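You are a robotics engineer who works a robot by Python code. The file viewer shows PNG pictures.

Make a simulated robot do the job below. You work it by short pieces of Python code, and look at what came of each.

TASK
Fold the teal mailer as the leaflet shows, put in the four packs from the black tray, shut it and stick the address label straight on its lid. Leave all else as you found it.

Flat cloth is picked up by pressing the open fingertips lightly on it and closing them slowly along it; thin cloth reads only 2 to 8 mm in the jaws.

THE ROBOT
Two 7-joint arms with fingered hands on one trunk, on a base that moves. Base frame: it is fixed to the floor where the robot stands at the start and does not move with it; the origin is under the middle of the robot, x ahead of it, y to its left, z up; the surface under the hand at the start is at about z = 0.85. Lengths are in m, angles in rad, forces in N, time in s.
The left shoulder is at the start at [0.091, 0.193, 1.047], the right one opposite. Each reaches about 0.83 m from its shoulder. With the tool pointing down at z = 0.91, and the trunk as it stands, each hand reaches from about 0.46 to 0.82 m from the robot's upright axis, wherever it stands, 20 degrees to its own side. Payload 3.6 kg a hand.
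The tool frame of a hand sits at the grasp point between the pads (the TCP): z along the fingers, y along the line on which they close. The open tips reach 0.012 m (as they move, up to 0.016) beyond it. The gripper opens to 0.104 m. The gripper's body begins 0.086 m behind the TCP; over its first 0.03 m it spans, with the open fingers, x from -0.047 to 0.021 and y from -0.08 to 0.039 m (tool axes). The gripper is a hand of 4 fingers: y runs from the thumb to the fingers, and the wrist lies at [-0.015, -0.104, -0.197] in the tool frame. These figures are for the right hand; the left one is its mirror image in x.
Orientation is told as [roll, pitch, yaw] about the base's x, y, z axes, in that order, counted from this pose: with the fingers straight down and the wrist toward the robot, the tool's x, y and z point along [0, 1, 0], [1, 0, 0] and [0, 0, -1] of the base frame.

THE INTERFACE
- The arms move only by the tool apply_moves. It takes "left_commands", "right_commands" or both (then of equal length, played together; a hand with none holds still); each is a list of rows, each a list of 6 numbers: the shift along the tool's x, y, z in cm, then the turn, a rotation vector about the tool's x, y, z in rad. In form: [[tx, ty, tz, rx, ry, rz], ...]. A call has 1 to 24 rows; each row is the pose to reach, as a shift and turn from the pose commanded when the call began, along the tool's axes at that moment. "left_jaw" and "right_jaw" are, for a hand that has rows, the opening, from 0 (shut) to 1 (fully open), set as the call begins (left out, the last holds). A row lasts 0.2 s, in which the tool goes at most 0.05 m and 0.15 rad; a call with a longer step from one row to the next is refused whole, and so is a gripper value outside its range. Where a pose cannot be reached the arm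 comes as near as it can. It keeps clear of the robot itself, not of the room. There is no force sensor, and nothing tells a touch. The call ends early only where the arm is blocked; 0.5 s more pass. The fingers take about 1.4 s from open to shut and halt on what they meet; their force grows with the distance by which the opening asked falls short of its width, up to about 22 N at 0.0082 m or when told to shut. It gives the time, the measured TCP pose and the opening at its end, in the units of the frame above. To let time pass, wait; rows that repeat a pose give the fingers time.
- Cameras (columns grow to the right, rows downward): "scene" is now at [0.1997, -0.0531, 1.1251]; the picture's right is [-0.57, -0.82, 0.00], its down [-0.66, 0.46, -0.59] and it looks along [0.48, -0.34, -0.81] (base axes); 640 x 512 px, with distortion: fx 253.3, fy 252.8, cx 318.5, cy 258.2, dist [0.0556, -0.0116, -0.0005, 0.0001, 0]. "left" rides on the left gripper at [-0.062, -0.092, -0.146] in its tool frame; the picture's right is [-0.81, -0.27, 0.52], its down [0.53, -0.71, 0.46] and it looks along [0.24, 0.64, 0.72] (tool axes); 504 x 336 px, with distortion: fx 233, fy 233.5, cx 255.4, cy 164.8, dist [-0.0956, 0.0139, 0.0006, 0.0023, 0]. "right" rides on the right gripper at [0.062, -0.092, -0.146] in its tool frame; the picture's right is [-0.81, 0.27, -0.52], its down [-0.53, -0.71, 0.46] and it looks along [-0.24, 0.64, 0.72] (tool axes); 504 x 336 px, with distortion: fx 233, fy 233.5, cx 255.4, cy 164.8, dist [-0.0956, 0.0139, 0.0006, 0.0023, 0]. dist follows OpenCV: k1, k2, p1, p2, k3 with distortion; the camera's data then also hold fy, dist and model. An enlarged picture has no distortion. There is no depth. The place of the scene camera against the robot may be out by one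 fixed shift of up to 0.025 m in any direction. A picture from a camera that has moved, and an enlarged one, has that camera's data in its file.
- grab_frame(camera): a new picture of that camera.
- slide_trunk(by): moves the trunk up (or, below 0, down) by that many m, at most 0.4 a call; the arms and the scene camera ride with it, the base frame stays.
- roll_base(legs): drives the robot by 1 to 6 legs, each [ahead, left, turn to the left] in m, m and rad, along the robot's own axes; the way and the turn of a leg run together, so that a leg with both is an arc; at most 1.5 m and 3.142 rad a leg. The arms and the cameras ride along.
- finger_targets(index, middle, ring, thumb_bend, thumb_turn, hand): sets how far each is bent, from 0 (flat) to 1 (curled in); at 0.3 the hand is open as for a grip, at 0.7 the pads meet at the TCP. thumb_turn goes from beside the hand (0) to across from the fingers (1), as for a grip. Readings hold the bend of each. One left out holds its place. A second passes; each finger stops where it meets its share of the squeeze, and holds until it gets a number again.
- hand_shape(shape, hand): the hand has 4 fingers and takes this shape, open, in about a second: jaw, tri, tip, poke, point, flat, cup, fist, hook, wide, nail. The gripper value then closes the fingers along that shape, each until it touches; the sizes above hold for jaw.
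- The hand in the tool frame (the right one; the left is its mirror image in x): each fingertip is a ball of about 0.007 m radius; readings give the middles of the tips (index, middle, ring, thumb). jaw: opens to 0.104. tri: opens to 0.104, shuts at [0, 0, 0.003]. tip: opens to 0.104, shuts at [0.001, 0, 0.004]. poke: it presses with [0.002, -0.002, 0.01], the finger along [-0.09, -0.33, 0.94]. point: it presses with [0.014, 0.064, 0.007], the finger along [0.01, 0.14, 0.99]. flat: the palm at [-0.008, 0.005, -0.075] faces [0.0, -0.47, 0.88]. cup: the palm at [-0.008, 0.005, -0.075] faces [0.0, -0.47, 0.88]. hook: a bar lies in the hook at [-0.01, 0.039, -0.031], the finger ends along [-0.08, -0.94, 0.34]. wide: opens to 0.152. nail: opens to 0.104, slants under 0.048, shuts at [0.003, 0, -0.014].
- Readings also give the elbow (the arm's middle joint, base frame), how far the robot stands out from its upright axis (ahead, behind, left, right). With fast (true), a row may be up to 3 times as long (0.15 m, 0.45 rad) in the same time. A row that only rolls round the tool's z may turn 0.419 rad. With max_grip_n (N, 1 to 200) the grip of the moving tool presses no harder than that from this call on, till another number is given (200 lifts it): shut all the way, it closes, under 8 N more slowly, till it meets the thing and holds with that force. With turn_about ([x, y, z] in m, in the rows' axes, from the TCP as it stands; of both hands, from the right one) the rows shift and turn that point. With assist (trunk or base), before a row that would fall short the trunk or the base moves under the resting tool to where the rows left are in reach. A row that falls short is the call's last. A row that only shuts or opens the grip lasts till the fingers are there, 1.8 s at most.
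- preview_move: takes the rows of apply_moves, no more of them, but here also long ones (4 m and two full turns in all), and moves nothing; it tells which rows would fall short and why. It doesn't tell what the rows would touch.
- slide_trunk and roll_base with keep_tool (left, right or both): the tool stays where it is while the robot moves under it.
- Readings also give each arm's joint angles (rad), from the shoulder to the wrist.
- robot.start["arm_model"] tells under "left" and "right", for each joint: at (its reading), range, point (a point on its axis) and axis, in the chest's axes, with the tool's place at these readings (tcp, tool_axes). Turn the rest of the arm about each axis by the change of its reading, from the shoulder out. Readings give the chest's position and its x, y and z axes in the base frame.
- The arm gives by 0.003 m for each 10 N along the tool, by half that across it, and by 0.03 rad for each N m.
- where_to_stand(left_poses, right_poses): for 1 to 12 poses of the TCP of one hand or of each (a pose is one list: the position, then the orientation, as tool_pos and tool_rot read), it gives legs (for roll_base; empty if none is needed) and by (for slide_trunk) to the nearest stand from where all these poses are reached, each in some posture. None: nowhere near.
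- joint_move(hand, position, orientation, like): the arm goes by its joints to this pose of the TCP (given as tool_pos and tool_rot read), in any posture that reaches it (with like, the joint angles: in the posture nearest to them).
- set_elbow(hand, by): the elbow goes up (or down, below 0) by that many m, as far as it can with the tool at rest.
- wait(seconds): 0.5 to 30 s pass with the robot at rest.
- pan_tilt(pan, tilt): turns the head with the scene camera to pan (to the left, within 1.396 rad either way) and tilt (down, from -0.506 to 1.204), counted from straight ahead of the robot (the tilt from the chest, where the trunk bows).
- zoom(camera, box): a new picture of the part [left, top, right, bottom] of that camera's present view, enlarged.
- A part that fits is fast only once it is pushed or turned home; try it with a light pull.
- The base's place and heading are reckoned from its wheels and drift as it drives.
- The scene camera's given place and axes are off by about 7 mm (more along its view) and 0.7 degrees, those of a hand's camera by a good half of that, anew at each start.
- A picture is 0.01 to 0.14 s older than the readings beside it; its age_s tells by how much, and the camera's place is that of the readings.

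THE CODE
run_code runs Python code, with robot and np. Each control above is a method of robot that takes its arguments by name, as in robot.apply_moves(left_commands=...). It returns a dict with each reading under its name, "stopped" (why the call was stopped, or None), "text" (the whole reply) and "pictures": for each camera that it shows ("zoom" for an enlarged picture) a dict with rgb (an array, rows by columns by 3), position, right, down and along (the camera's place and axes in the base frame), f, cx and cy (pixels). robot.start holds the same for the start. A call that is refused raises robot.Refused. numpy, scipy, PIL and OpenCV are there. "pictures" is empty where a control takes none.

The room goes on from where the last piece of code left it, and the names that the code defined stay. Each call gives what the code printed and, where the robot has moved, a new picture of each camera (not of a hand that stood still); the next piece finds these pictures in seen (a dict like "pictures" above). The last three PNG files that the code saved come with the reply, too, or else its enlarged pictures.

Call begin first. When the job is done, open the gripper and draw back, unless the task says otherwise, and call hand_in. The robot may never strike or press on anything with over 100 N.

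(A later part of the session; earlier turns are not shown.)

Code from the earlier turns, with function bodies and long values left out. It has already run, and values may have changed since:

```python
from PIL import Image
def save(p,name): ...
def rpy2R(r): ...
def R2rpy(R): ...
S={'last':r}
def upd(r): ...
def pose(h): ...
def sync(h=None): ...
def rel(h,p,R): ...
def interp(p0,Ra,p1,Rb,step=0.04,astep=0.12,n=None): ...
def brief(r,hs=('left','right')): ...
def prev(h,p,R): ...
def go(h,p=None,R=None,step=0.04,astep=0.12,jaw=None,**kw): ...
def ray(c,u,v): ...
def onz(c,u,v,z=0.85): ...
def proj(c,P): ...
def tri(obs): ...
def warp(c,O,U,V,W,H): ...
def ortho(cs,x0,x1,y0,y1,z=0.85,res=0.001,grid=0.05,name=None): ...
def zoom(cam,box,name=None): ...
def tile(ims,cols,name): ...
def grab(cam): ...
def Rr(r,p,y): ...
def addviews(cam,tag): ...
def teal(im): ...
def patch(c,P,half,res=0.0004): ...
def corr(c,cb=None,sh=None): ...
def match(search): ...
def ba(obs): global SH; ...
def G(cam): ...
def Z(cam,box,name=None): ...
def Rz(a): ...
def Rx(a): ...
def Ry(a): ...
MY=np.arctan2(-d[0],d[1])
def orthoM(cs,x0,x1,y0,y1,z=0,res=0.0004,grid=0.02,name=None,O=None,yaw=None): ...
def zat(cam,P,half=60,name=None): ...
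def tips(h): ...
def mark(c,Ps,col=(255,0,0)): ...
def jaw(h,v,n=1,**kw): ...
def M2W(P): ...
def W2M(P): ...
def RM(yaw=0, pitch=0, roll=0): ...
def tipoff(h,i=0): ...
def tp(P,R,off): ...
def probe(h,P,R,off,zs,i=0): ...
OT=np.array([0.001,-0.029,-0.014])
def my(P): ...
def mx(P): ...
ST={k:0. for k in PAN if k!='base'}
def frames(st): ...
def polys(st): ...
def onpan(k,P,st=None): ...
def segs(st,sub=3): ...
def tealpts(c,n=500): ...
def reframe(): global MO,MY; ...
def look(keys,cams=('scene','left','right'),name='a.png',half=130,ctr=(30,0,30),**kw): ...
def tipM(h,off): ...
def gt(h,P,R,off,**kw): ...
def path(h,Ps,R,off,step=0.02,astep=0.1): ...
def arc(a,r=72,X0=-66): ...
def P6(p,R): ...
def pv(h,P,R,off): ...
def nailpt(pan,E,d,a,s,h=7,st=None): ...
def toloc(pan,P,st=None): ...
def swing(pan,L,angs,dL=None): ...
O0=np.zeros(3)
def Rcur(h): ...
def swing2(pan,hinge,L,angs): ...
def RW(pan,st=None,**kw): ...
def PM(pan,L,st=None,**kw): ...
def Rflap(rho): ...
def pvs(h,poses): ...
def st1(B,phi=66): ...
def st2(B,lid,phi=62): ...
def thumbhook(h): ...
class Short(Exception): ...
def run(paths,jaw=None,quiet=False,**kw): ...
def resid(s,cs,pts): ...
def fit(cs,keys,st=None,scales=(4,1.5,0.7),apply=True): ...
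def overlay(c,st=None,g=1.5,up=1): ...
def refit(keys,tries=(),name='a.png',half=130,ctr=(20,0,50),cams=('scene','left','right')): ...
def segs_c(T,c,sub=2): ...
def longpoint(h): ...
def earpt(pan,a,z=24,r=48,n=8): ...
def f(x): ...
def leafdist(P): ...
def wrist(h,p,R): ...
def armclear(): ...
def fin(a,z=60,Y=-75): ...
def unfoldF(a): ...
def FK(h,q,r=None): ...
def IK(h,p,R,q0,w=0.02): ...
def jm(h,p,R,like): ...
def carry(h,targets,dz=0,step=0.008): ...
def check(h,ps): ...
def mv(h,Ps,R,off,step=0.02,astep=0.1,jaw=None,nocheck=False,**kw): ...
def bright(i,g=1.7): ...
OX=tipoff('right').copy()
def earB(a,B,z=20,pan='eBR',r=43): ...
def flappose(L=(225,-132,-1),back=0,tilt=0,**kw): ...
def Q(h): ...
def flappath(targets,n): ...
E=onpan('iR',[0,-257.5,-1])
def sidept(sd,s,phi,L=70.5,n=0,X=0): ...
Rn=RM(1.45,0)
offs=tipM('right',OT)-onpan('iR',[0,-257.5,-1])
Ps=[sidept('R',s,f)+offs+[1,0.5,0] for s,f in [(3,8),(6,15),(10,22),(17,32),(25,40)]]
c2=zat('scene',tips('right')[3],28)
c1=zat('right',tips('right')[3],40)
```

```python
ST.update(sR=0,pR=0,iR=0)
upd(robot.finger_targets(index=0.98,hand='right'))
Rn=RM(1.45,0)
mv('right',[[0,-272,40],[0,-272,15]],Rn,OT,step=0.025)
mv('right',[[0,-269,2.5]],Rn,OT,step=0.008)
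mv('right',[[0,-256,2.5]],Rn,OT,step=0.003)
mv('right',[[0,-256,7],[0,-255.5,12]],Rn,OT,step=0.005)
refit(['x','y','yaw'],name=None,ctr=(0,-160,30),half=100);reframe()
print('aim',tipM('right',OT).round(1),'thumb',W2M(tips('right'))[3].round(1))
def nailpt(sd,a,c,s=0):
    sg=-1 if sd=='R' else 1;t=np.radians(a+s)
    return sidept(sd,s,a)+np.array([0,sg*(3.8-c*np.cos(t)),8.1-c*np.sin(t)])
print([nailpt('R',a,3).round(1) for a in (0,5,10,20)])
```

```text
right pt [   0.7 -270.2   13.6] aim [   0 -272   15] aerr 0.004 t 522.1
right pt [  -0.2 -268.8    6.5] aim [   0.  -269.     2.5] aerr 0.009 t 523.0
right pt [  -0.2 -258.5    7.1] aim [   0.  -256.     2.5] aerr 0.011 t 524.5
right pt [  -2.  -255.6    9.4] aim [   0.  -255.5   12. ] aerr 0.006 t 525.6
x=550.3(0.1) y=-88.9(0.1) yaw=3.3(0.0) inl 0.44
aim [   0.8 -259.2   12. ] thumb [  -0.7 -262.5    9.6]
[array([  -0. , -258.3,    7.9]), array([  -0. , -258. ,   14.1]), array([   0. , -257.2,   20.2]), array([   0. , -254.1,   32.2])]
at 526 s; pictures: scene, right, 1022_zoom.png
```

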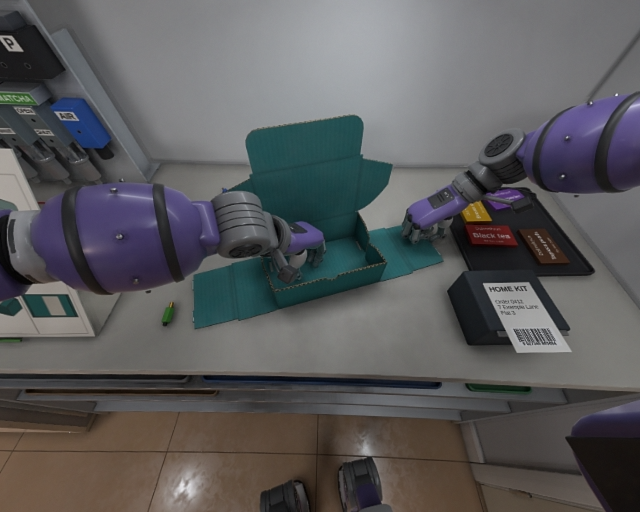

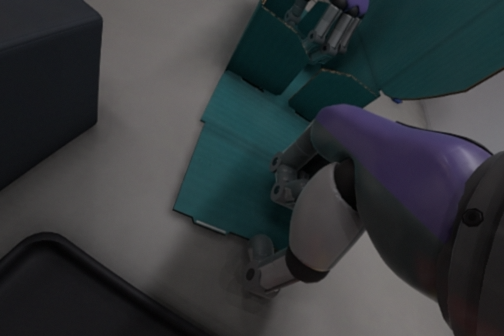

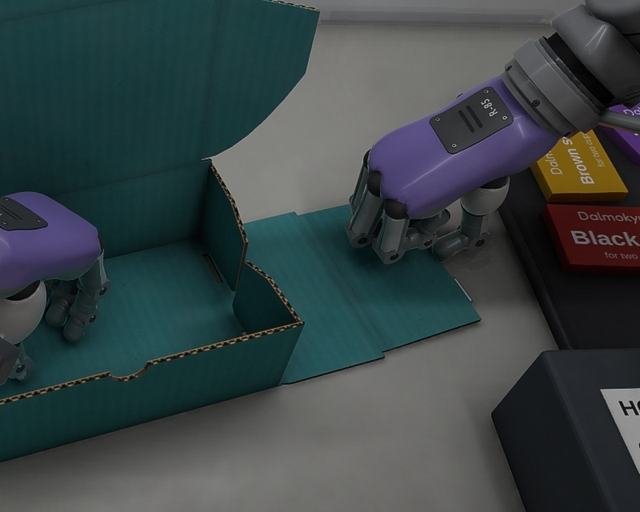

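```python
Rn=RM(1.45,0)
mv('right',[nailpt('R',a,c) for a,c in [(5,3.5),(10,4),(15,4.2),(20,4.5),(27,5),(34,5.3),(40,5.5)]],Rn,OT,step=0.01)
print('thumb',W2M(tips('right'))[3].round(1),S['last']['right_fingertips'][3])
ST.update(sR=0,pR=20,iR=20)
refit(['x','y','yaw','sR','iR'],[{'pR':[-20,0]},{'iR':[-20,0]}],name='a.png',ctr=(0,-160,50),half=100)
```

```text
right pt [  -2.  -243.1   52.8] aim [   0.  -240.2   51.9] aerr 0.003 t 527.5
thumb [  -2.8 -246.1   52.4] [0.0015, -0.032, -0.0136]
x=550.4(0.1) y=-87.0(0.1) yaw=3.2(0.0) sR=-0.6(0.4) iR=15.6(0.6) inl 0.45
at 527 s; pictures: scene, right, a.png
```

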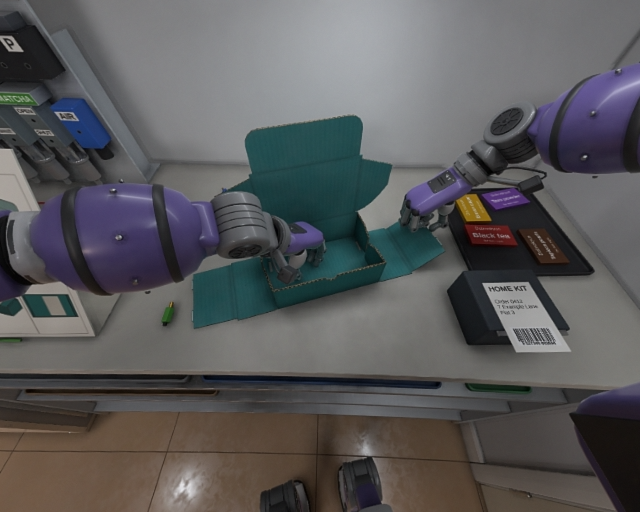

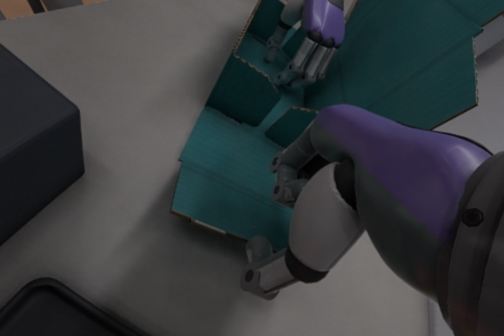

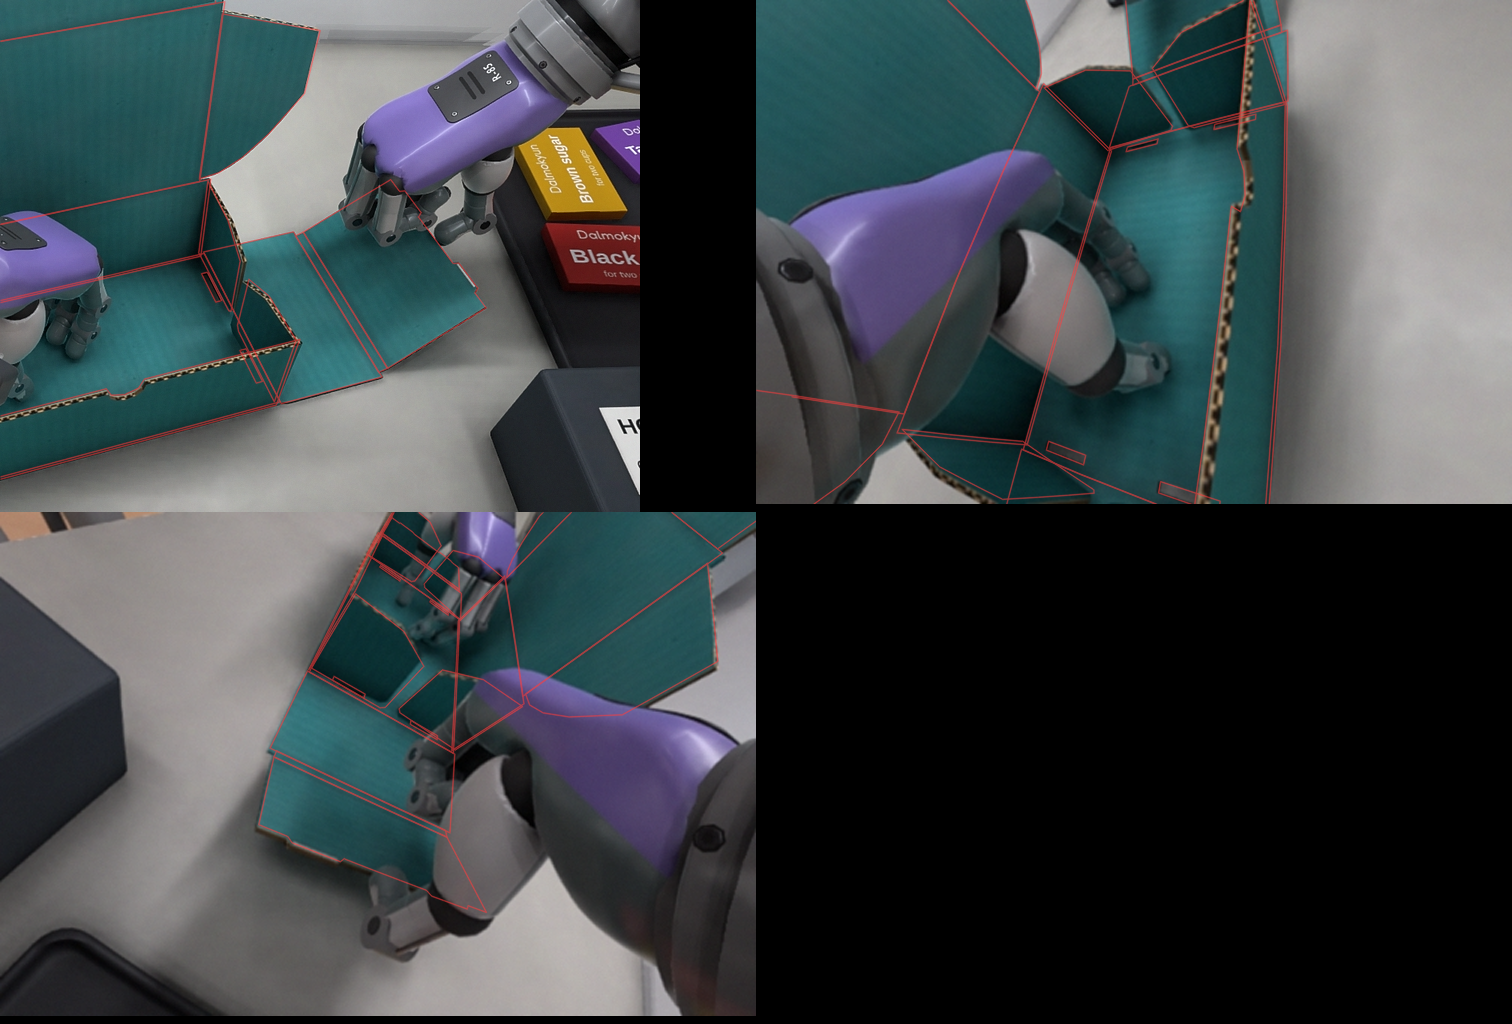

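```python
reframe();ST.update(sR=0)
def nailpt(sd,a,c,s=0):
    sg=-1 if sd=='R' else 1;t=np.radians(a+s)
    return sidept(sd,s,a)+np.array([0,sg*(3.5-c*np.cos(t)),11.5-c*np.sin(t)])
Rn=RM(1.45,0)
Ps=[nailpt('R',a,c) for a,c in [(42,5.5),(50,6),(58,6.5),(66,7.5),(74,9),(82,11),(90,14)]]
print(tipM('right',OT).round(1),np.round(Ps,1))
mv('right',Ps,Rn,OT,step=0.012)
print('thumb',W2M(tips('right'))[3].round(1),S['last']['right_fingertips'][3])
ST.update(sR=0,pR=45,iR=45)
refit(['x','y','yaw','sR','iR'],[{'sR':[0,10,20,30],'iR':[-45,-30,-15,0]}],name='a.png',ctr=(0,-160,50),half=100)
```

```text
[   0.3 -242.1   51.9] [[   0.  -238.4   57.2]
 [   0.  -231.4   63.5]
 [   0.  -223.6   68.8]
 [  -0.  -215.1   72.4]
 [   0.  -206.1   74.4]
 [  -0.  -197.2   74.5]
 [   0.  -188.6   72.4]]
right pt [  -1.6 -186.7   77.4] aim [   0.  -188.6   72.4] aerr 0.001 t 529.3
thumb [  -2.2 -187.3   78.8] [0.0015, -0.0296, -0.0154]
x=549.5(0.1) y=-88.4(0.1) yaw=3.5(0.0) sR=-6.0(0.3) iR=56.5(0.4) inl 0.42
at 529 s; pictures: scene, right, a.png
```

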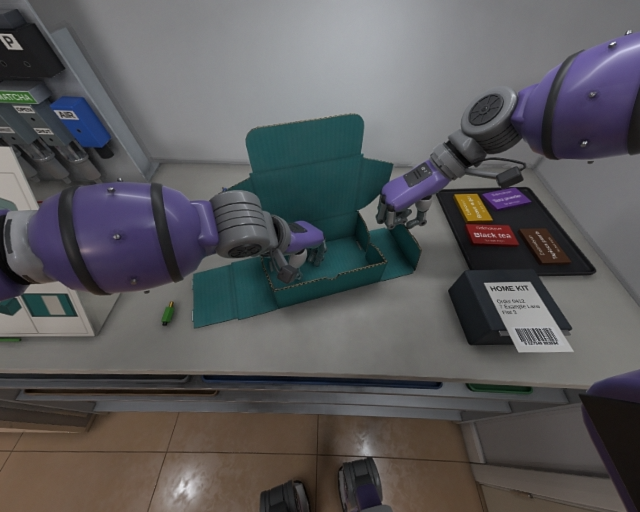

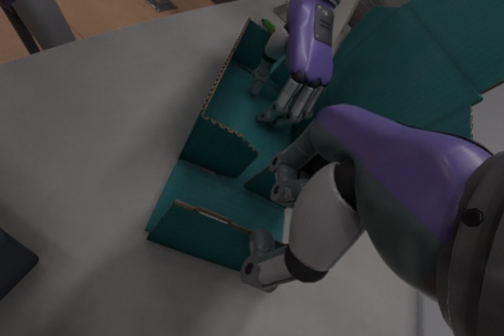

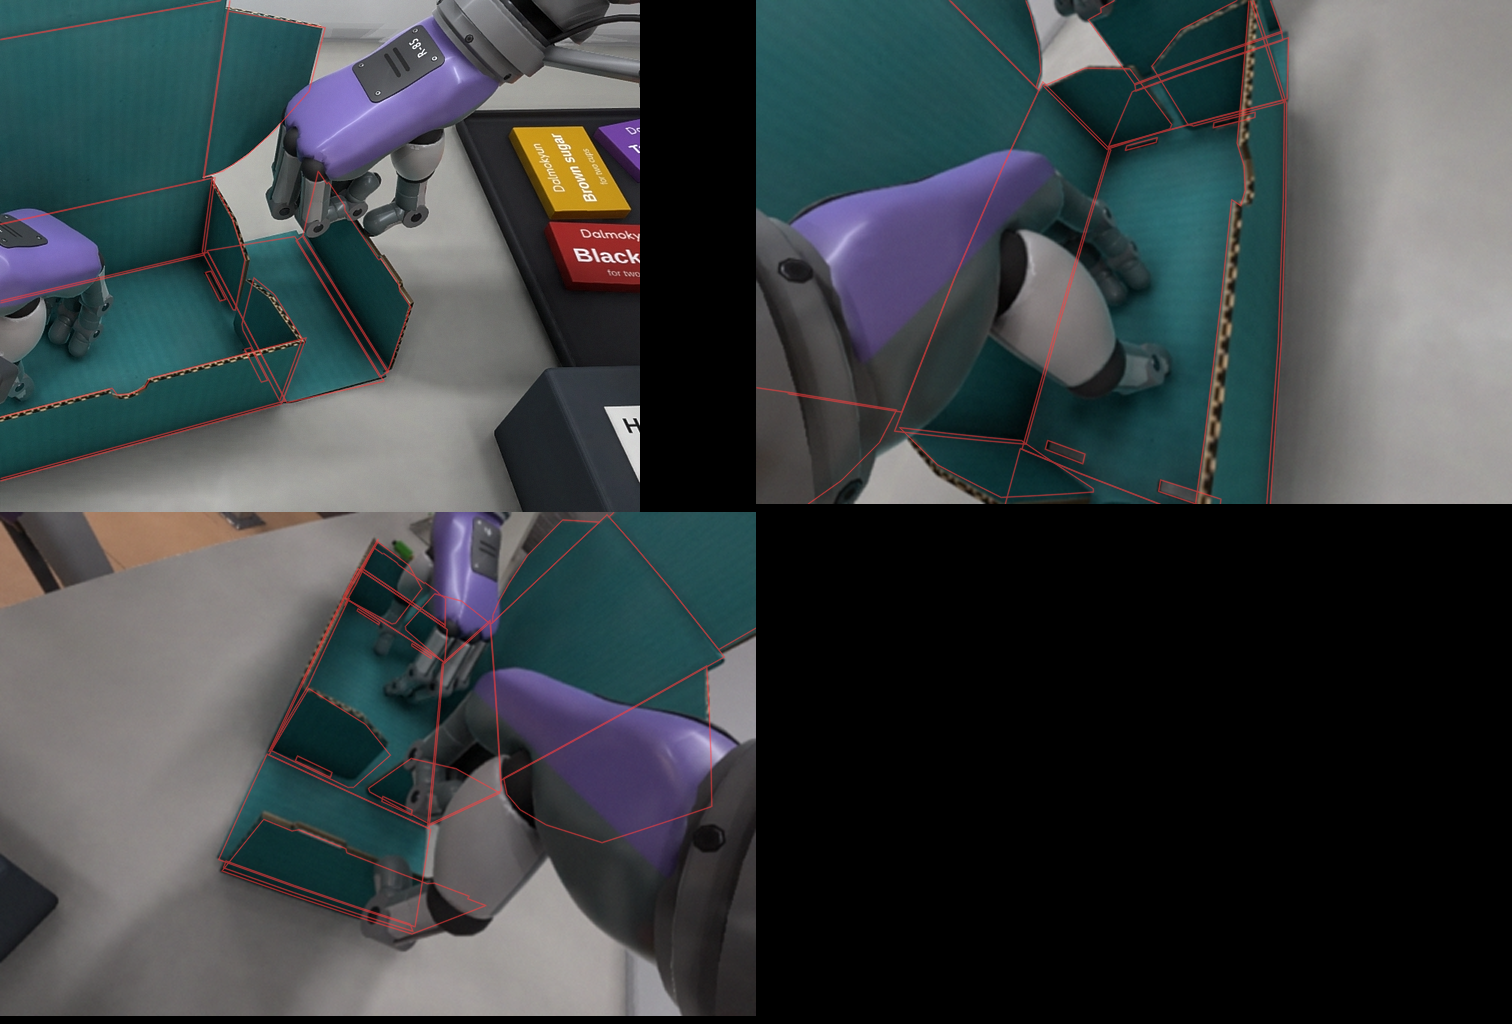

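```python
ST.update(sR=0,pR=5,iR=90)
refit(['x','y','yaw','pR','iR'],name=None,ctr=(0,-160,50),half=100);reframe()
E=onpan('iR',[0,-257.5,-1]);print('edge',E.round(1),W2M(tips('right'))[3].round(1))
c2=zat('scene',tips('right')[3],28);c1=zat('right',tips('right')[3],40);c3=zat('scene',M2W([-60,-185,10]),28)
tile([bright(c2,1.8),bright(c1,2.2),bright(c3,2),overlay(c3)],2,'a.png')
```

```text
x=549.4(0.1) y=-87.9(0.1) yaw=3.4(0.0) pR=-27.2(3.0) iR=123.1(3.0) inl 0.42
edge [  -0. -179.   67.] [  -1.8 -186.5   78.8]
at 529 s; pictures: a.png
```

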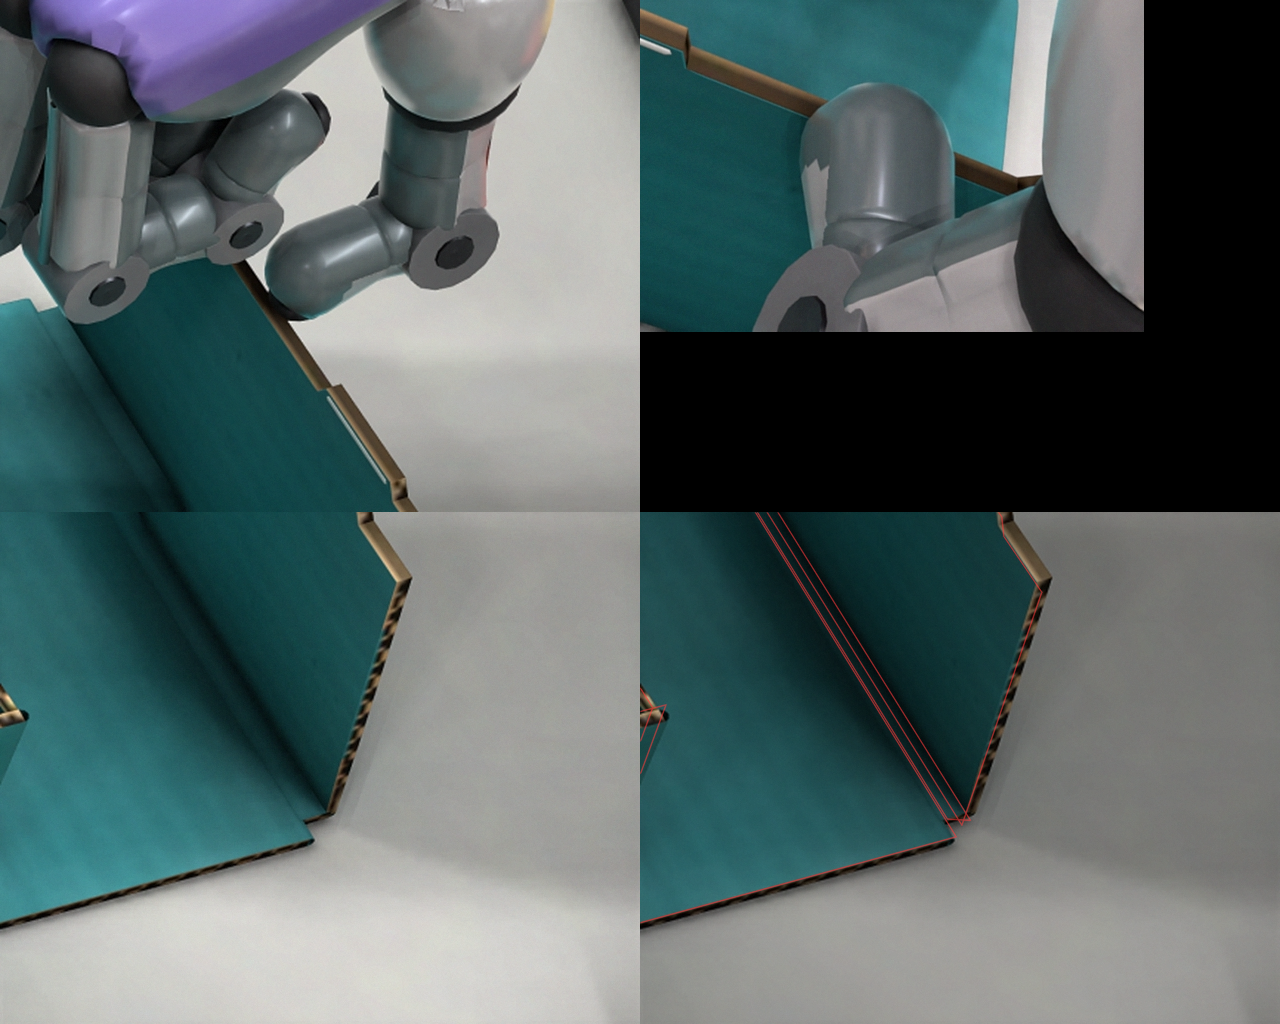

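```python
def onX(c,u,v,X):
    o,d=ray(c,u,v);o=W2M(o);d=d@Rz(MY);return o+d*(X-o[0])/d[0]
t0=W2M(tips('right'))[3]
for n,uv,X in [('PIP',(107,291),-6),('DIP',(246,235),-9),('IP',(455,250),-12),('ball',(305,265),-2),('itip',(295,125),-4),('MCP',(95,65),0)]:
    print(n,(onX(c2,*uv,X)-t0).round(1))
ST.update(sR=0,pR=0,iR=95)
Rn=RM(1.45,0)
mv('right',[[0,-190,80],[0,-196,90],[0,-200,105]],Rn,OT,step=0.005)
ST.update(iR=60)
refit(['x','y','yaw','iR'],[{'iR':[-10,0,10]}],name='a.png',ctr=(0,-160,50),half=100);reframe()
```

```text
PIP [-4.2 47.9 11.7]
DIP [-7.2 26.5 21.7]
IP [-10.2 -16.1   8.4]
ball [-0.2  4.9  1. ]
itip [-2.2 20.7 40.5]
MCP [ 1.8 59.5 60.2]
right pt [  -2.  -199.5  104.9] aim [   0 -200  105] aerr 0.006 t 531.6
x=550.7(0.1) y=-87.7(0.1) yaw=3.2(0.0) iR=58.8(0.2) inl 0.45
at 532 s; pictures: scene, right, a.png
```

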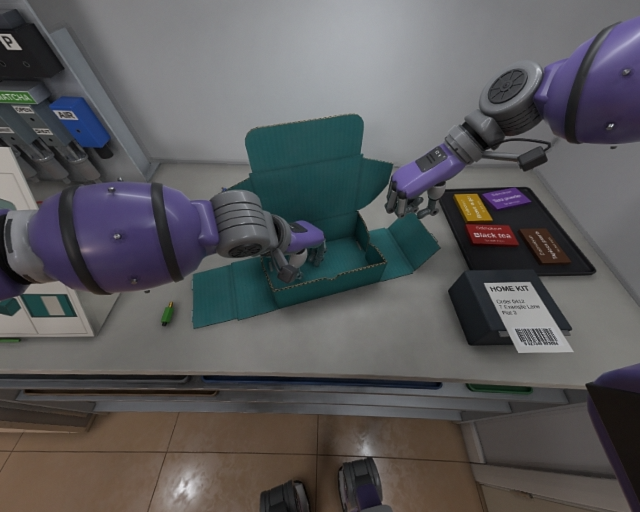

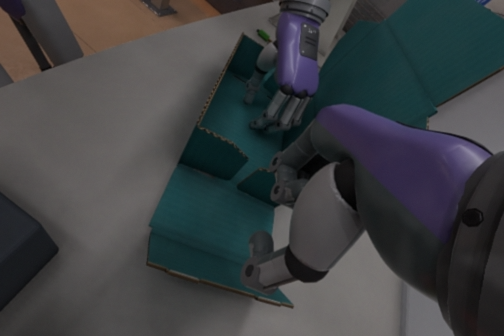

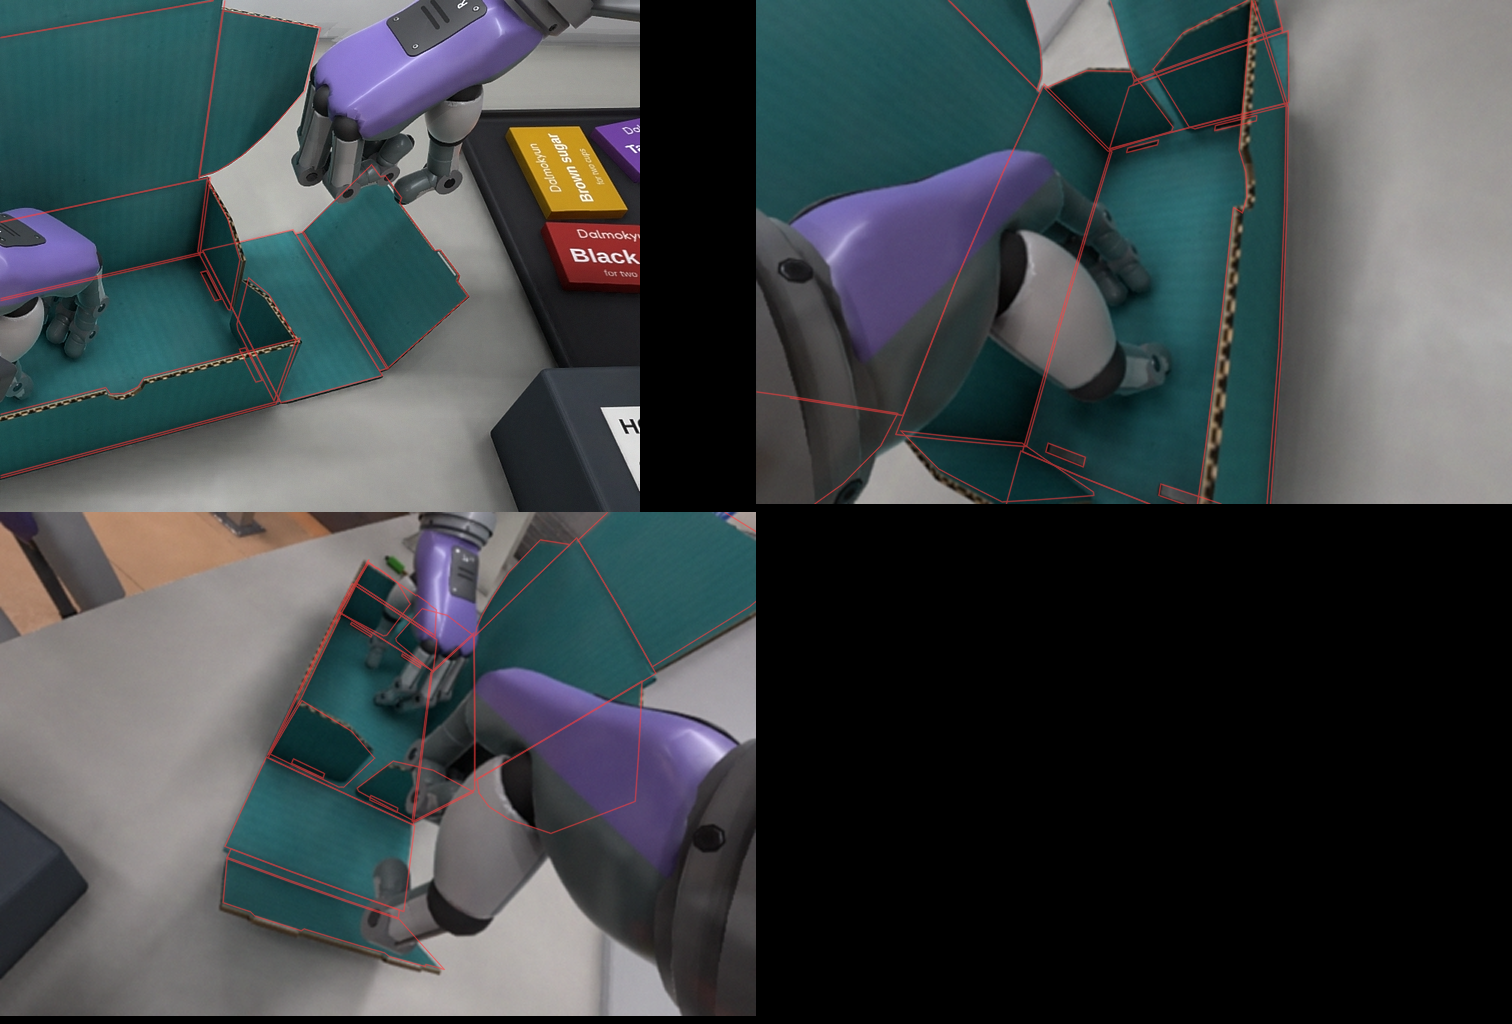

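```python
Rn=RM(1.45,0)
mv('right',[[0,-290,110]],Rn,OT,step=0.03)
mv('right',[[0,-330,120]],Rn,O0,step=0.03)
longpoint('right')
def sp(sd,s,p,i,L,n=-9,X=0):
    sg=-1 if sd=='R' else 1
    return PM('i'+sd,[X,sg*(187+L),-1+n],**{'s'+sd:s,'p'+sd:p,'i'+sd:i})
P0=sp('R',0,0,59,26);print(P0)
mv('right',[[0,-250,80],P0+[0,-22,18]],Rn,OX,step=0.025)
print(Q('right'),S['last']['right_elbow'])
c2=zat('scene',M2W([0,-270,20]),90);Image.fromarray(bright(c2,1.6)).save('a.png')
```

```text
right pt [  -1.7 -287.2  108.1] aim [   0 -290  110] aerr 0.008 t 532.9
right pt [  -0.9 -326.7  118.1] aim [   0 -330  120] aerr 0.007 t 534.1
[[0.012, 0.0958, -0.0246], [-0.0091, -0.0071, -0.0569], [-0.0242, -0.0101, -0.0618], [0.0186, 0.0314, -0.027]] [0.0, 1.0, 1.0, 0.99, 0.87]
[   0.     -208.1055   17.4888]
right pt [  -1.1 -228.5   35. ] aim [   0.  -230.1   35.5] aerr 0.008 t 538.9
[-1.154  2.129  0.885  0.949  2.71  -1.222 -2.004] [0.333, -0.4446, 1.1984]
at 539 s; pictures: scene, right, a.png
```

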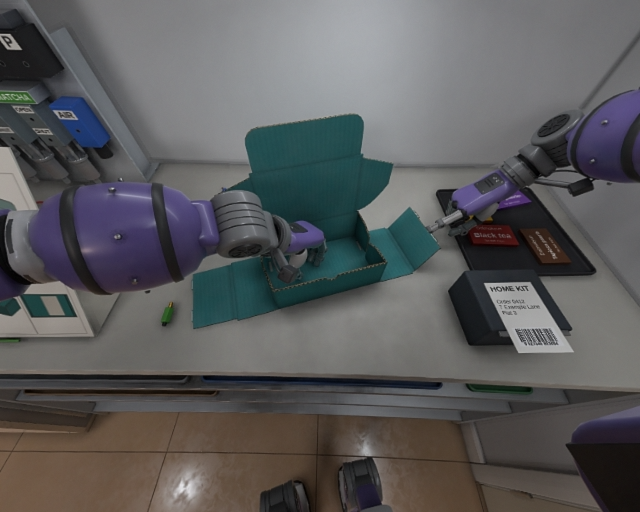

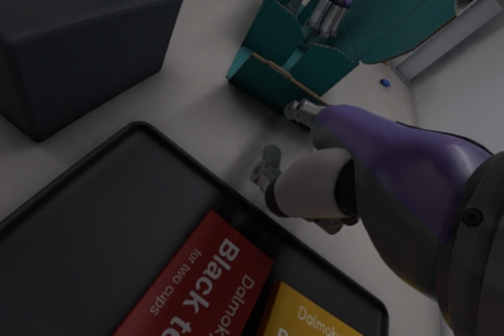

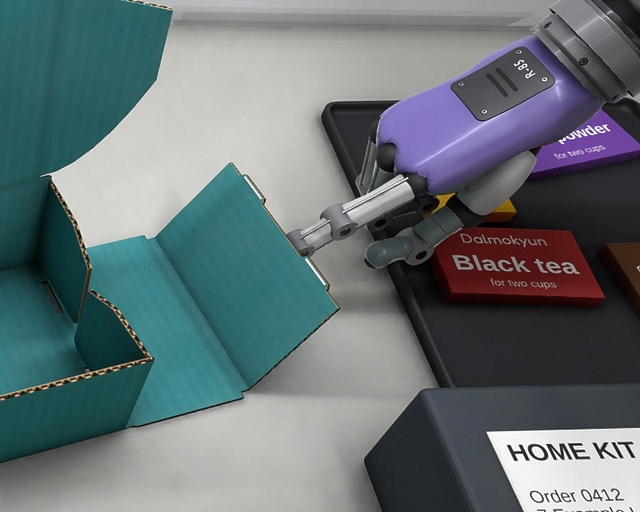

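```python
Rn=RM(1.45,0.08)
mv('right',[sp('R',0,0,59,31,-14)],Rn,OX,step=0.01)
Ps=[sp('R',*a) for a in [(0,0,59,31),(10,3,63,29),(25,7,67,27),(45,10,70,24)]]
mv('right',Ps,Rn,OX,step=0.012)
ST.update(sR=45,pR=10,iR=70)
refit(['x','y','yaw','sR','iR'],[{'sR':[-20,-10,0],'iR':[-10,0,10,20]}],name='a.png',ctr=(0,-130,50),half=100)
```

```text
right pt [  -0.6 -213.8   19.6] aim [  -0.  -215.    19.2] aerr 0.012 t 539.9
right pt [  -2.2 -154.8   81.7] aim [   0.  -156.6   81.2] aerr 0.010 t 542.2
x=550.4(0.1) y=-87.3(0.1) yaw=3.3(0.0) sR=22.8(0.2) iR=93.7(0.4) inl 0.41
at 542 s; pictures: scene, right, a.png
```

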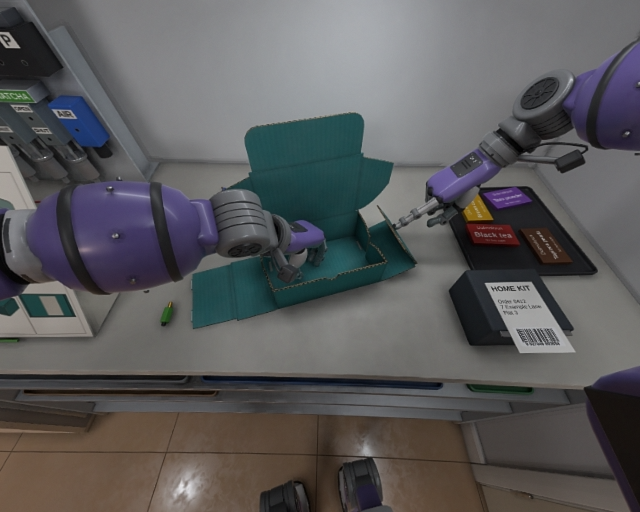

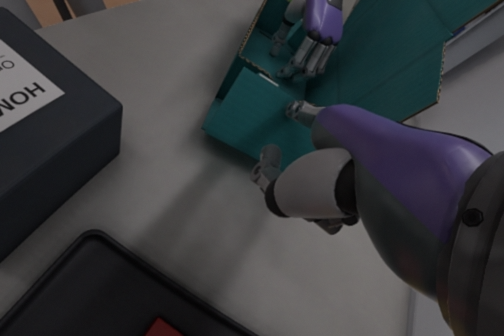

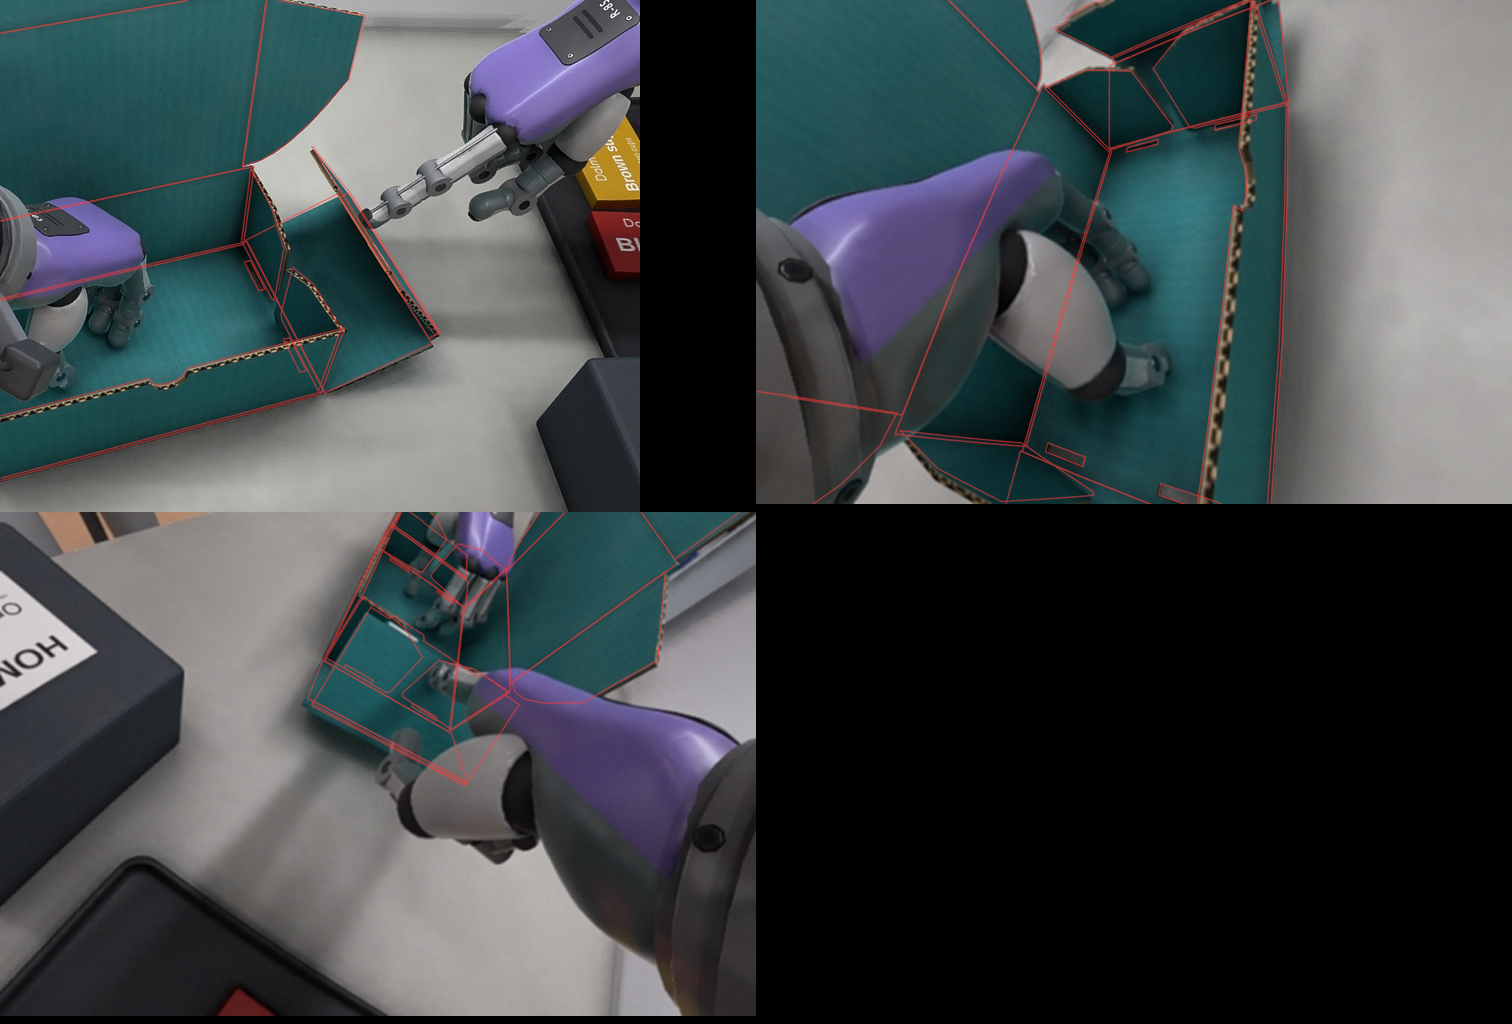

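```python
Rn=RM(1.45,0.08)
mv('right',[[0,-185,65],[0,-215,45],[0,-235,42]],Rn,OX,step=0.012)
r=upd(robot.finger_targets(thumb_bend=0.0,thumb_turn=0.0,hand='right'));r=upd(robot.wait(seconds=0.5));print(r['right_fingertips'],r['right_bend'])
ST.update(sR=0,pR=0,iR=62)
refit(['x','y','yaw','sR','iR'],[{'iR':[-10,0,10,20]}],name='a.png',ctr=(0,-200,40),half=100);reframe()
```

```text
right pt [  -1.3 -232.8   42.1] aim [   0 -235   42] aerr 0.010 t 545.2
[[0.0127, 0.0963, -0.0249], [-0.0091, -0.0071, -0.0569], [-0.0254, -0.0105, -0.0634], [0.0609, -0.0754, -0.0235]] [0.0, 1.0, 1.0, 0.06, 0.6]
x=550.5(0.1) y=-87.5(0.1) yaw=3.4(0.0) sR=1.7(0.2) iR=67.0(0.4) inl 0.53
at 547 s; pictures: scene, right, a.png
```

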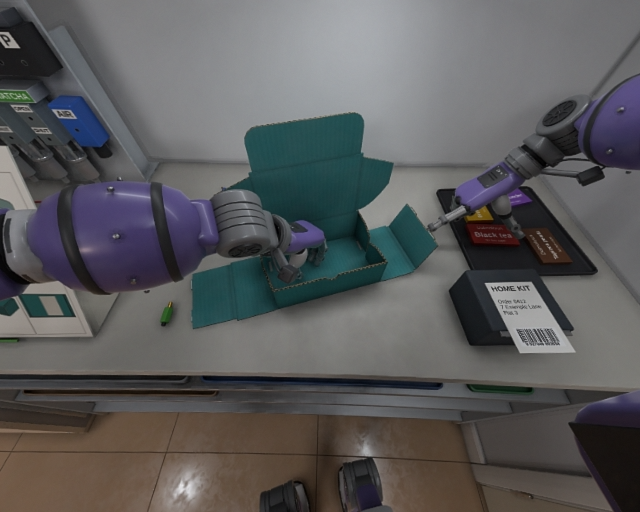

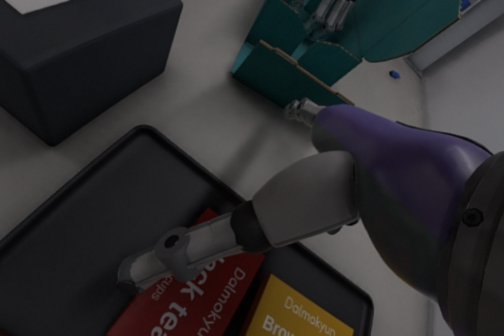

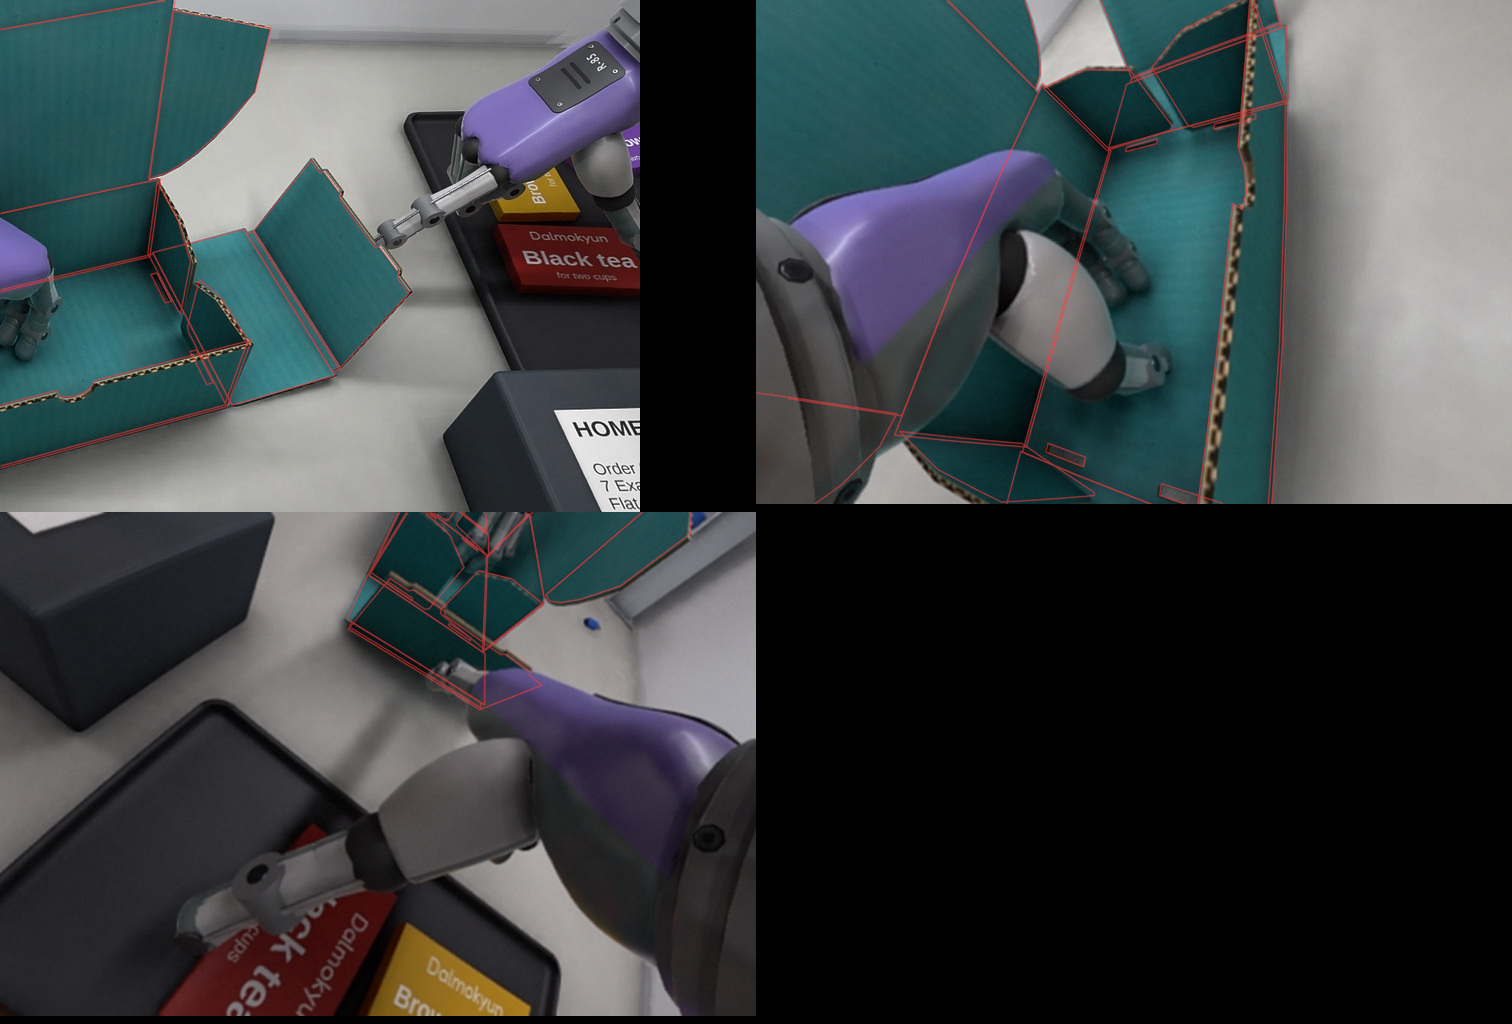

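```python
r=upd(robot.finger_targets(thumb_bend=0.0,thumb_turn=0.0,hand='right'));r=upd(robot.wait(seconds=1));print(r['right_fingertips'],r['right_bend']);print(W2M(tips('right')).round(1))
```

```text
[[0.0127, 0.0963, -0.0249], [-0.0091, -0.0071, -0.0569], [-0.0254, -0.0105, -0.0634], [0.1078, -0.0428, -0.0844]] [0.0, 1.0, 1.0, 0.13, 0.02]
[[  -3.7 -230.9   43.7]
 [   5.9 -333.7   82.9]
 [  21.7 -338.6   89.6]
 [-114.2 -353.   113.2]]
at 549 s; pictures: scene
```

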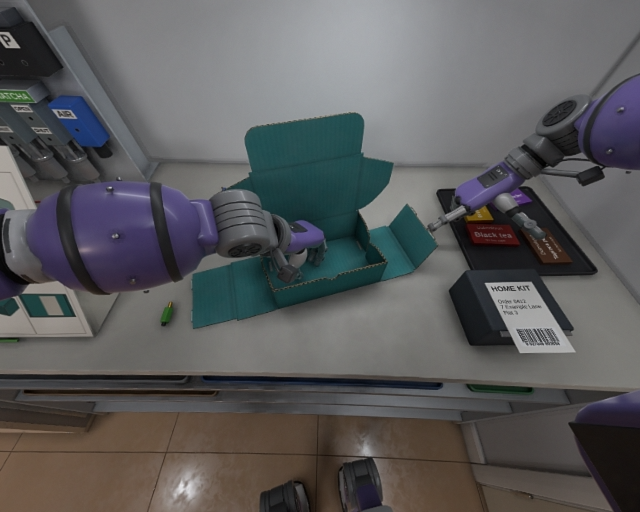

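```python
r=upd(robot.finger_targets(thumb_bend=0.55,hand='right'));print(r['right_fingertips'],r['right_bend'])
Rn=RM(1.45,0.08)
mv('right',[[0,-222,20],[0,-205,7.5]],Rn,OX,step=0.01)
print(W2M(tips('right')).round(1))
mv('right',[[0,-183,7.5]],Rn,OX,step=0.005)
ST.update(sR=10,pR=0,iR=70)
refit(['x','y','yaw','sR','iR'],[{'sR':[-10,-5,0,5],'iR':[-10,0,10,20]}],name='a.png',ctr=(0,-170,40),half=100)
```

```text
[[0.0127, 0.0963, -0.0249], [-0.0091, -0.0071, -0.0569], [-0.0254, -0.0105, -0.0634], [0.1031, -0.0085, -0.0718]] [0.0, 1.0, 1.0, 0.34, 0.02]
right pt [   0.4 -204.8    6.6] aim [   0.  -205.     7.5] aerr 0.012 t 552.1
[[  -1.2 -202.9    8.3]
 [   8.  -305.8   47.4]
 [  23.8 -310.8   54.1]
 [-103.  -293.4   63. ]]
right pt [  -0.  -181.7    7. ] aim [   0.  -183.     7.5] aerr 0.012 t 553.6
x=549.8(0.1) y=-87.4(0.1) yaw=3.5(0.0) sR=18.9(0.1) iR=68.6(0.4) inl 0.49
at 554 s; pictures: scene, right, left, a.png
```

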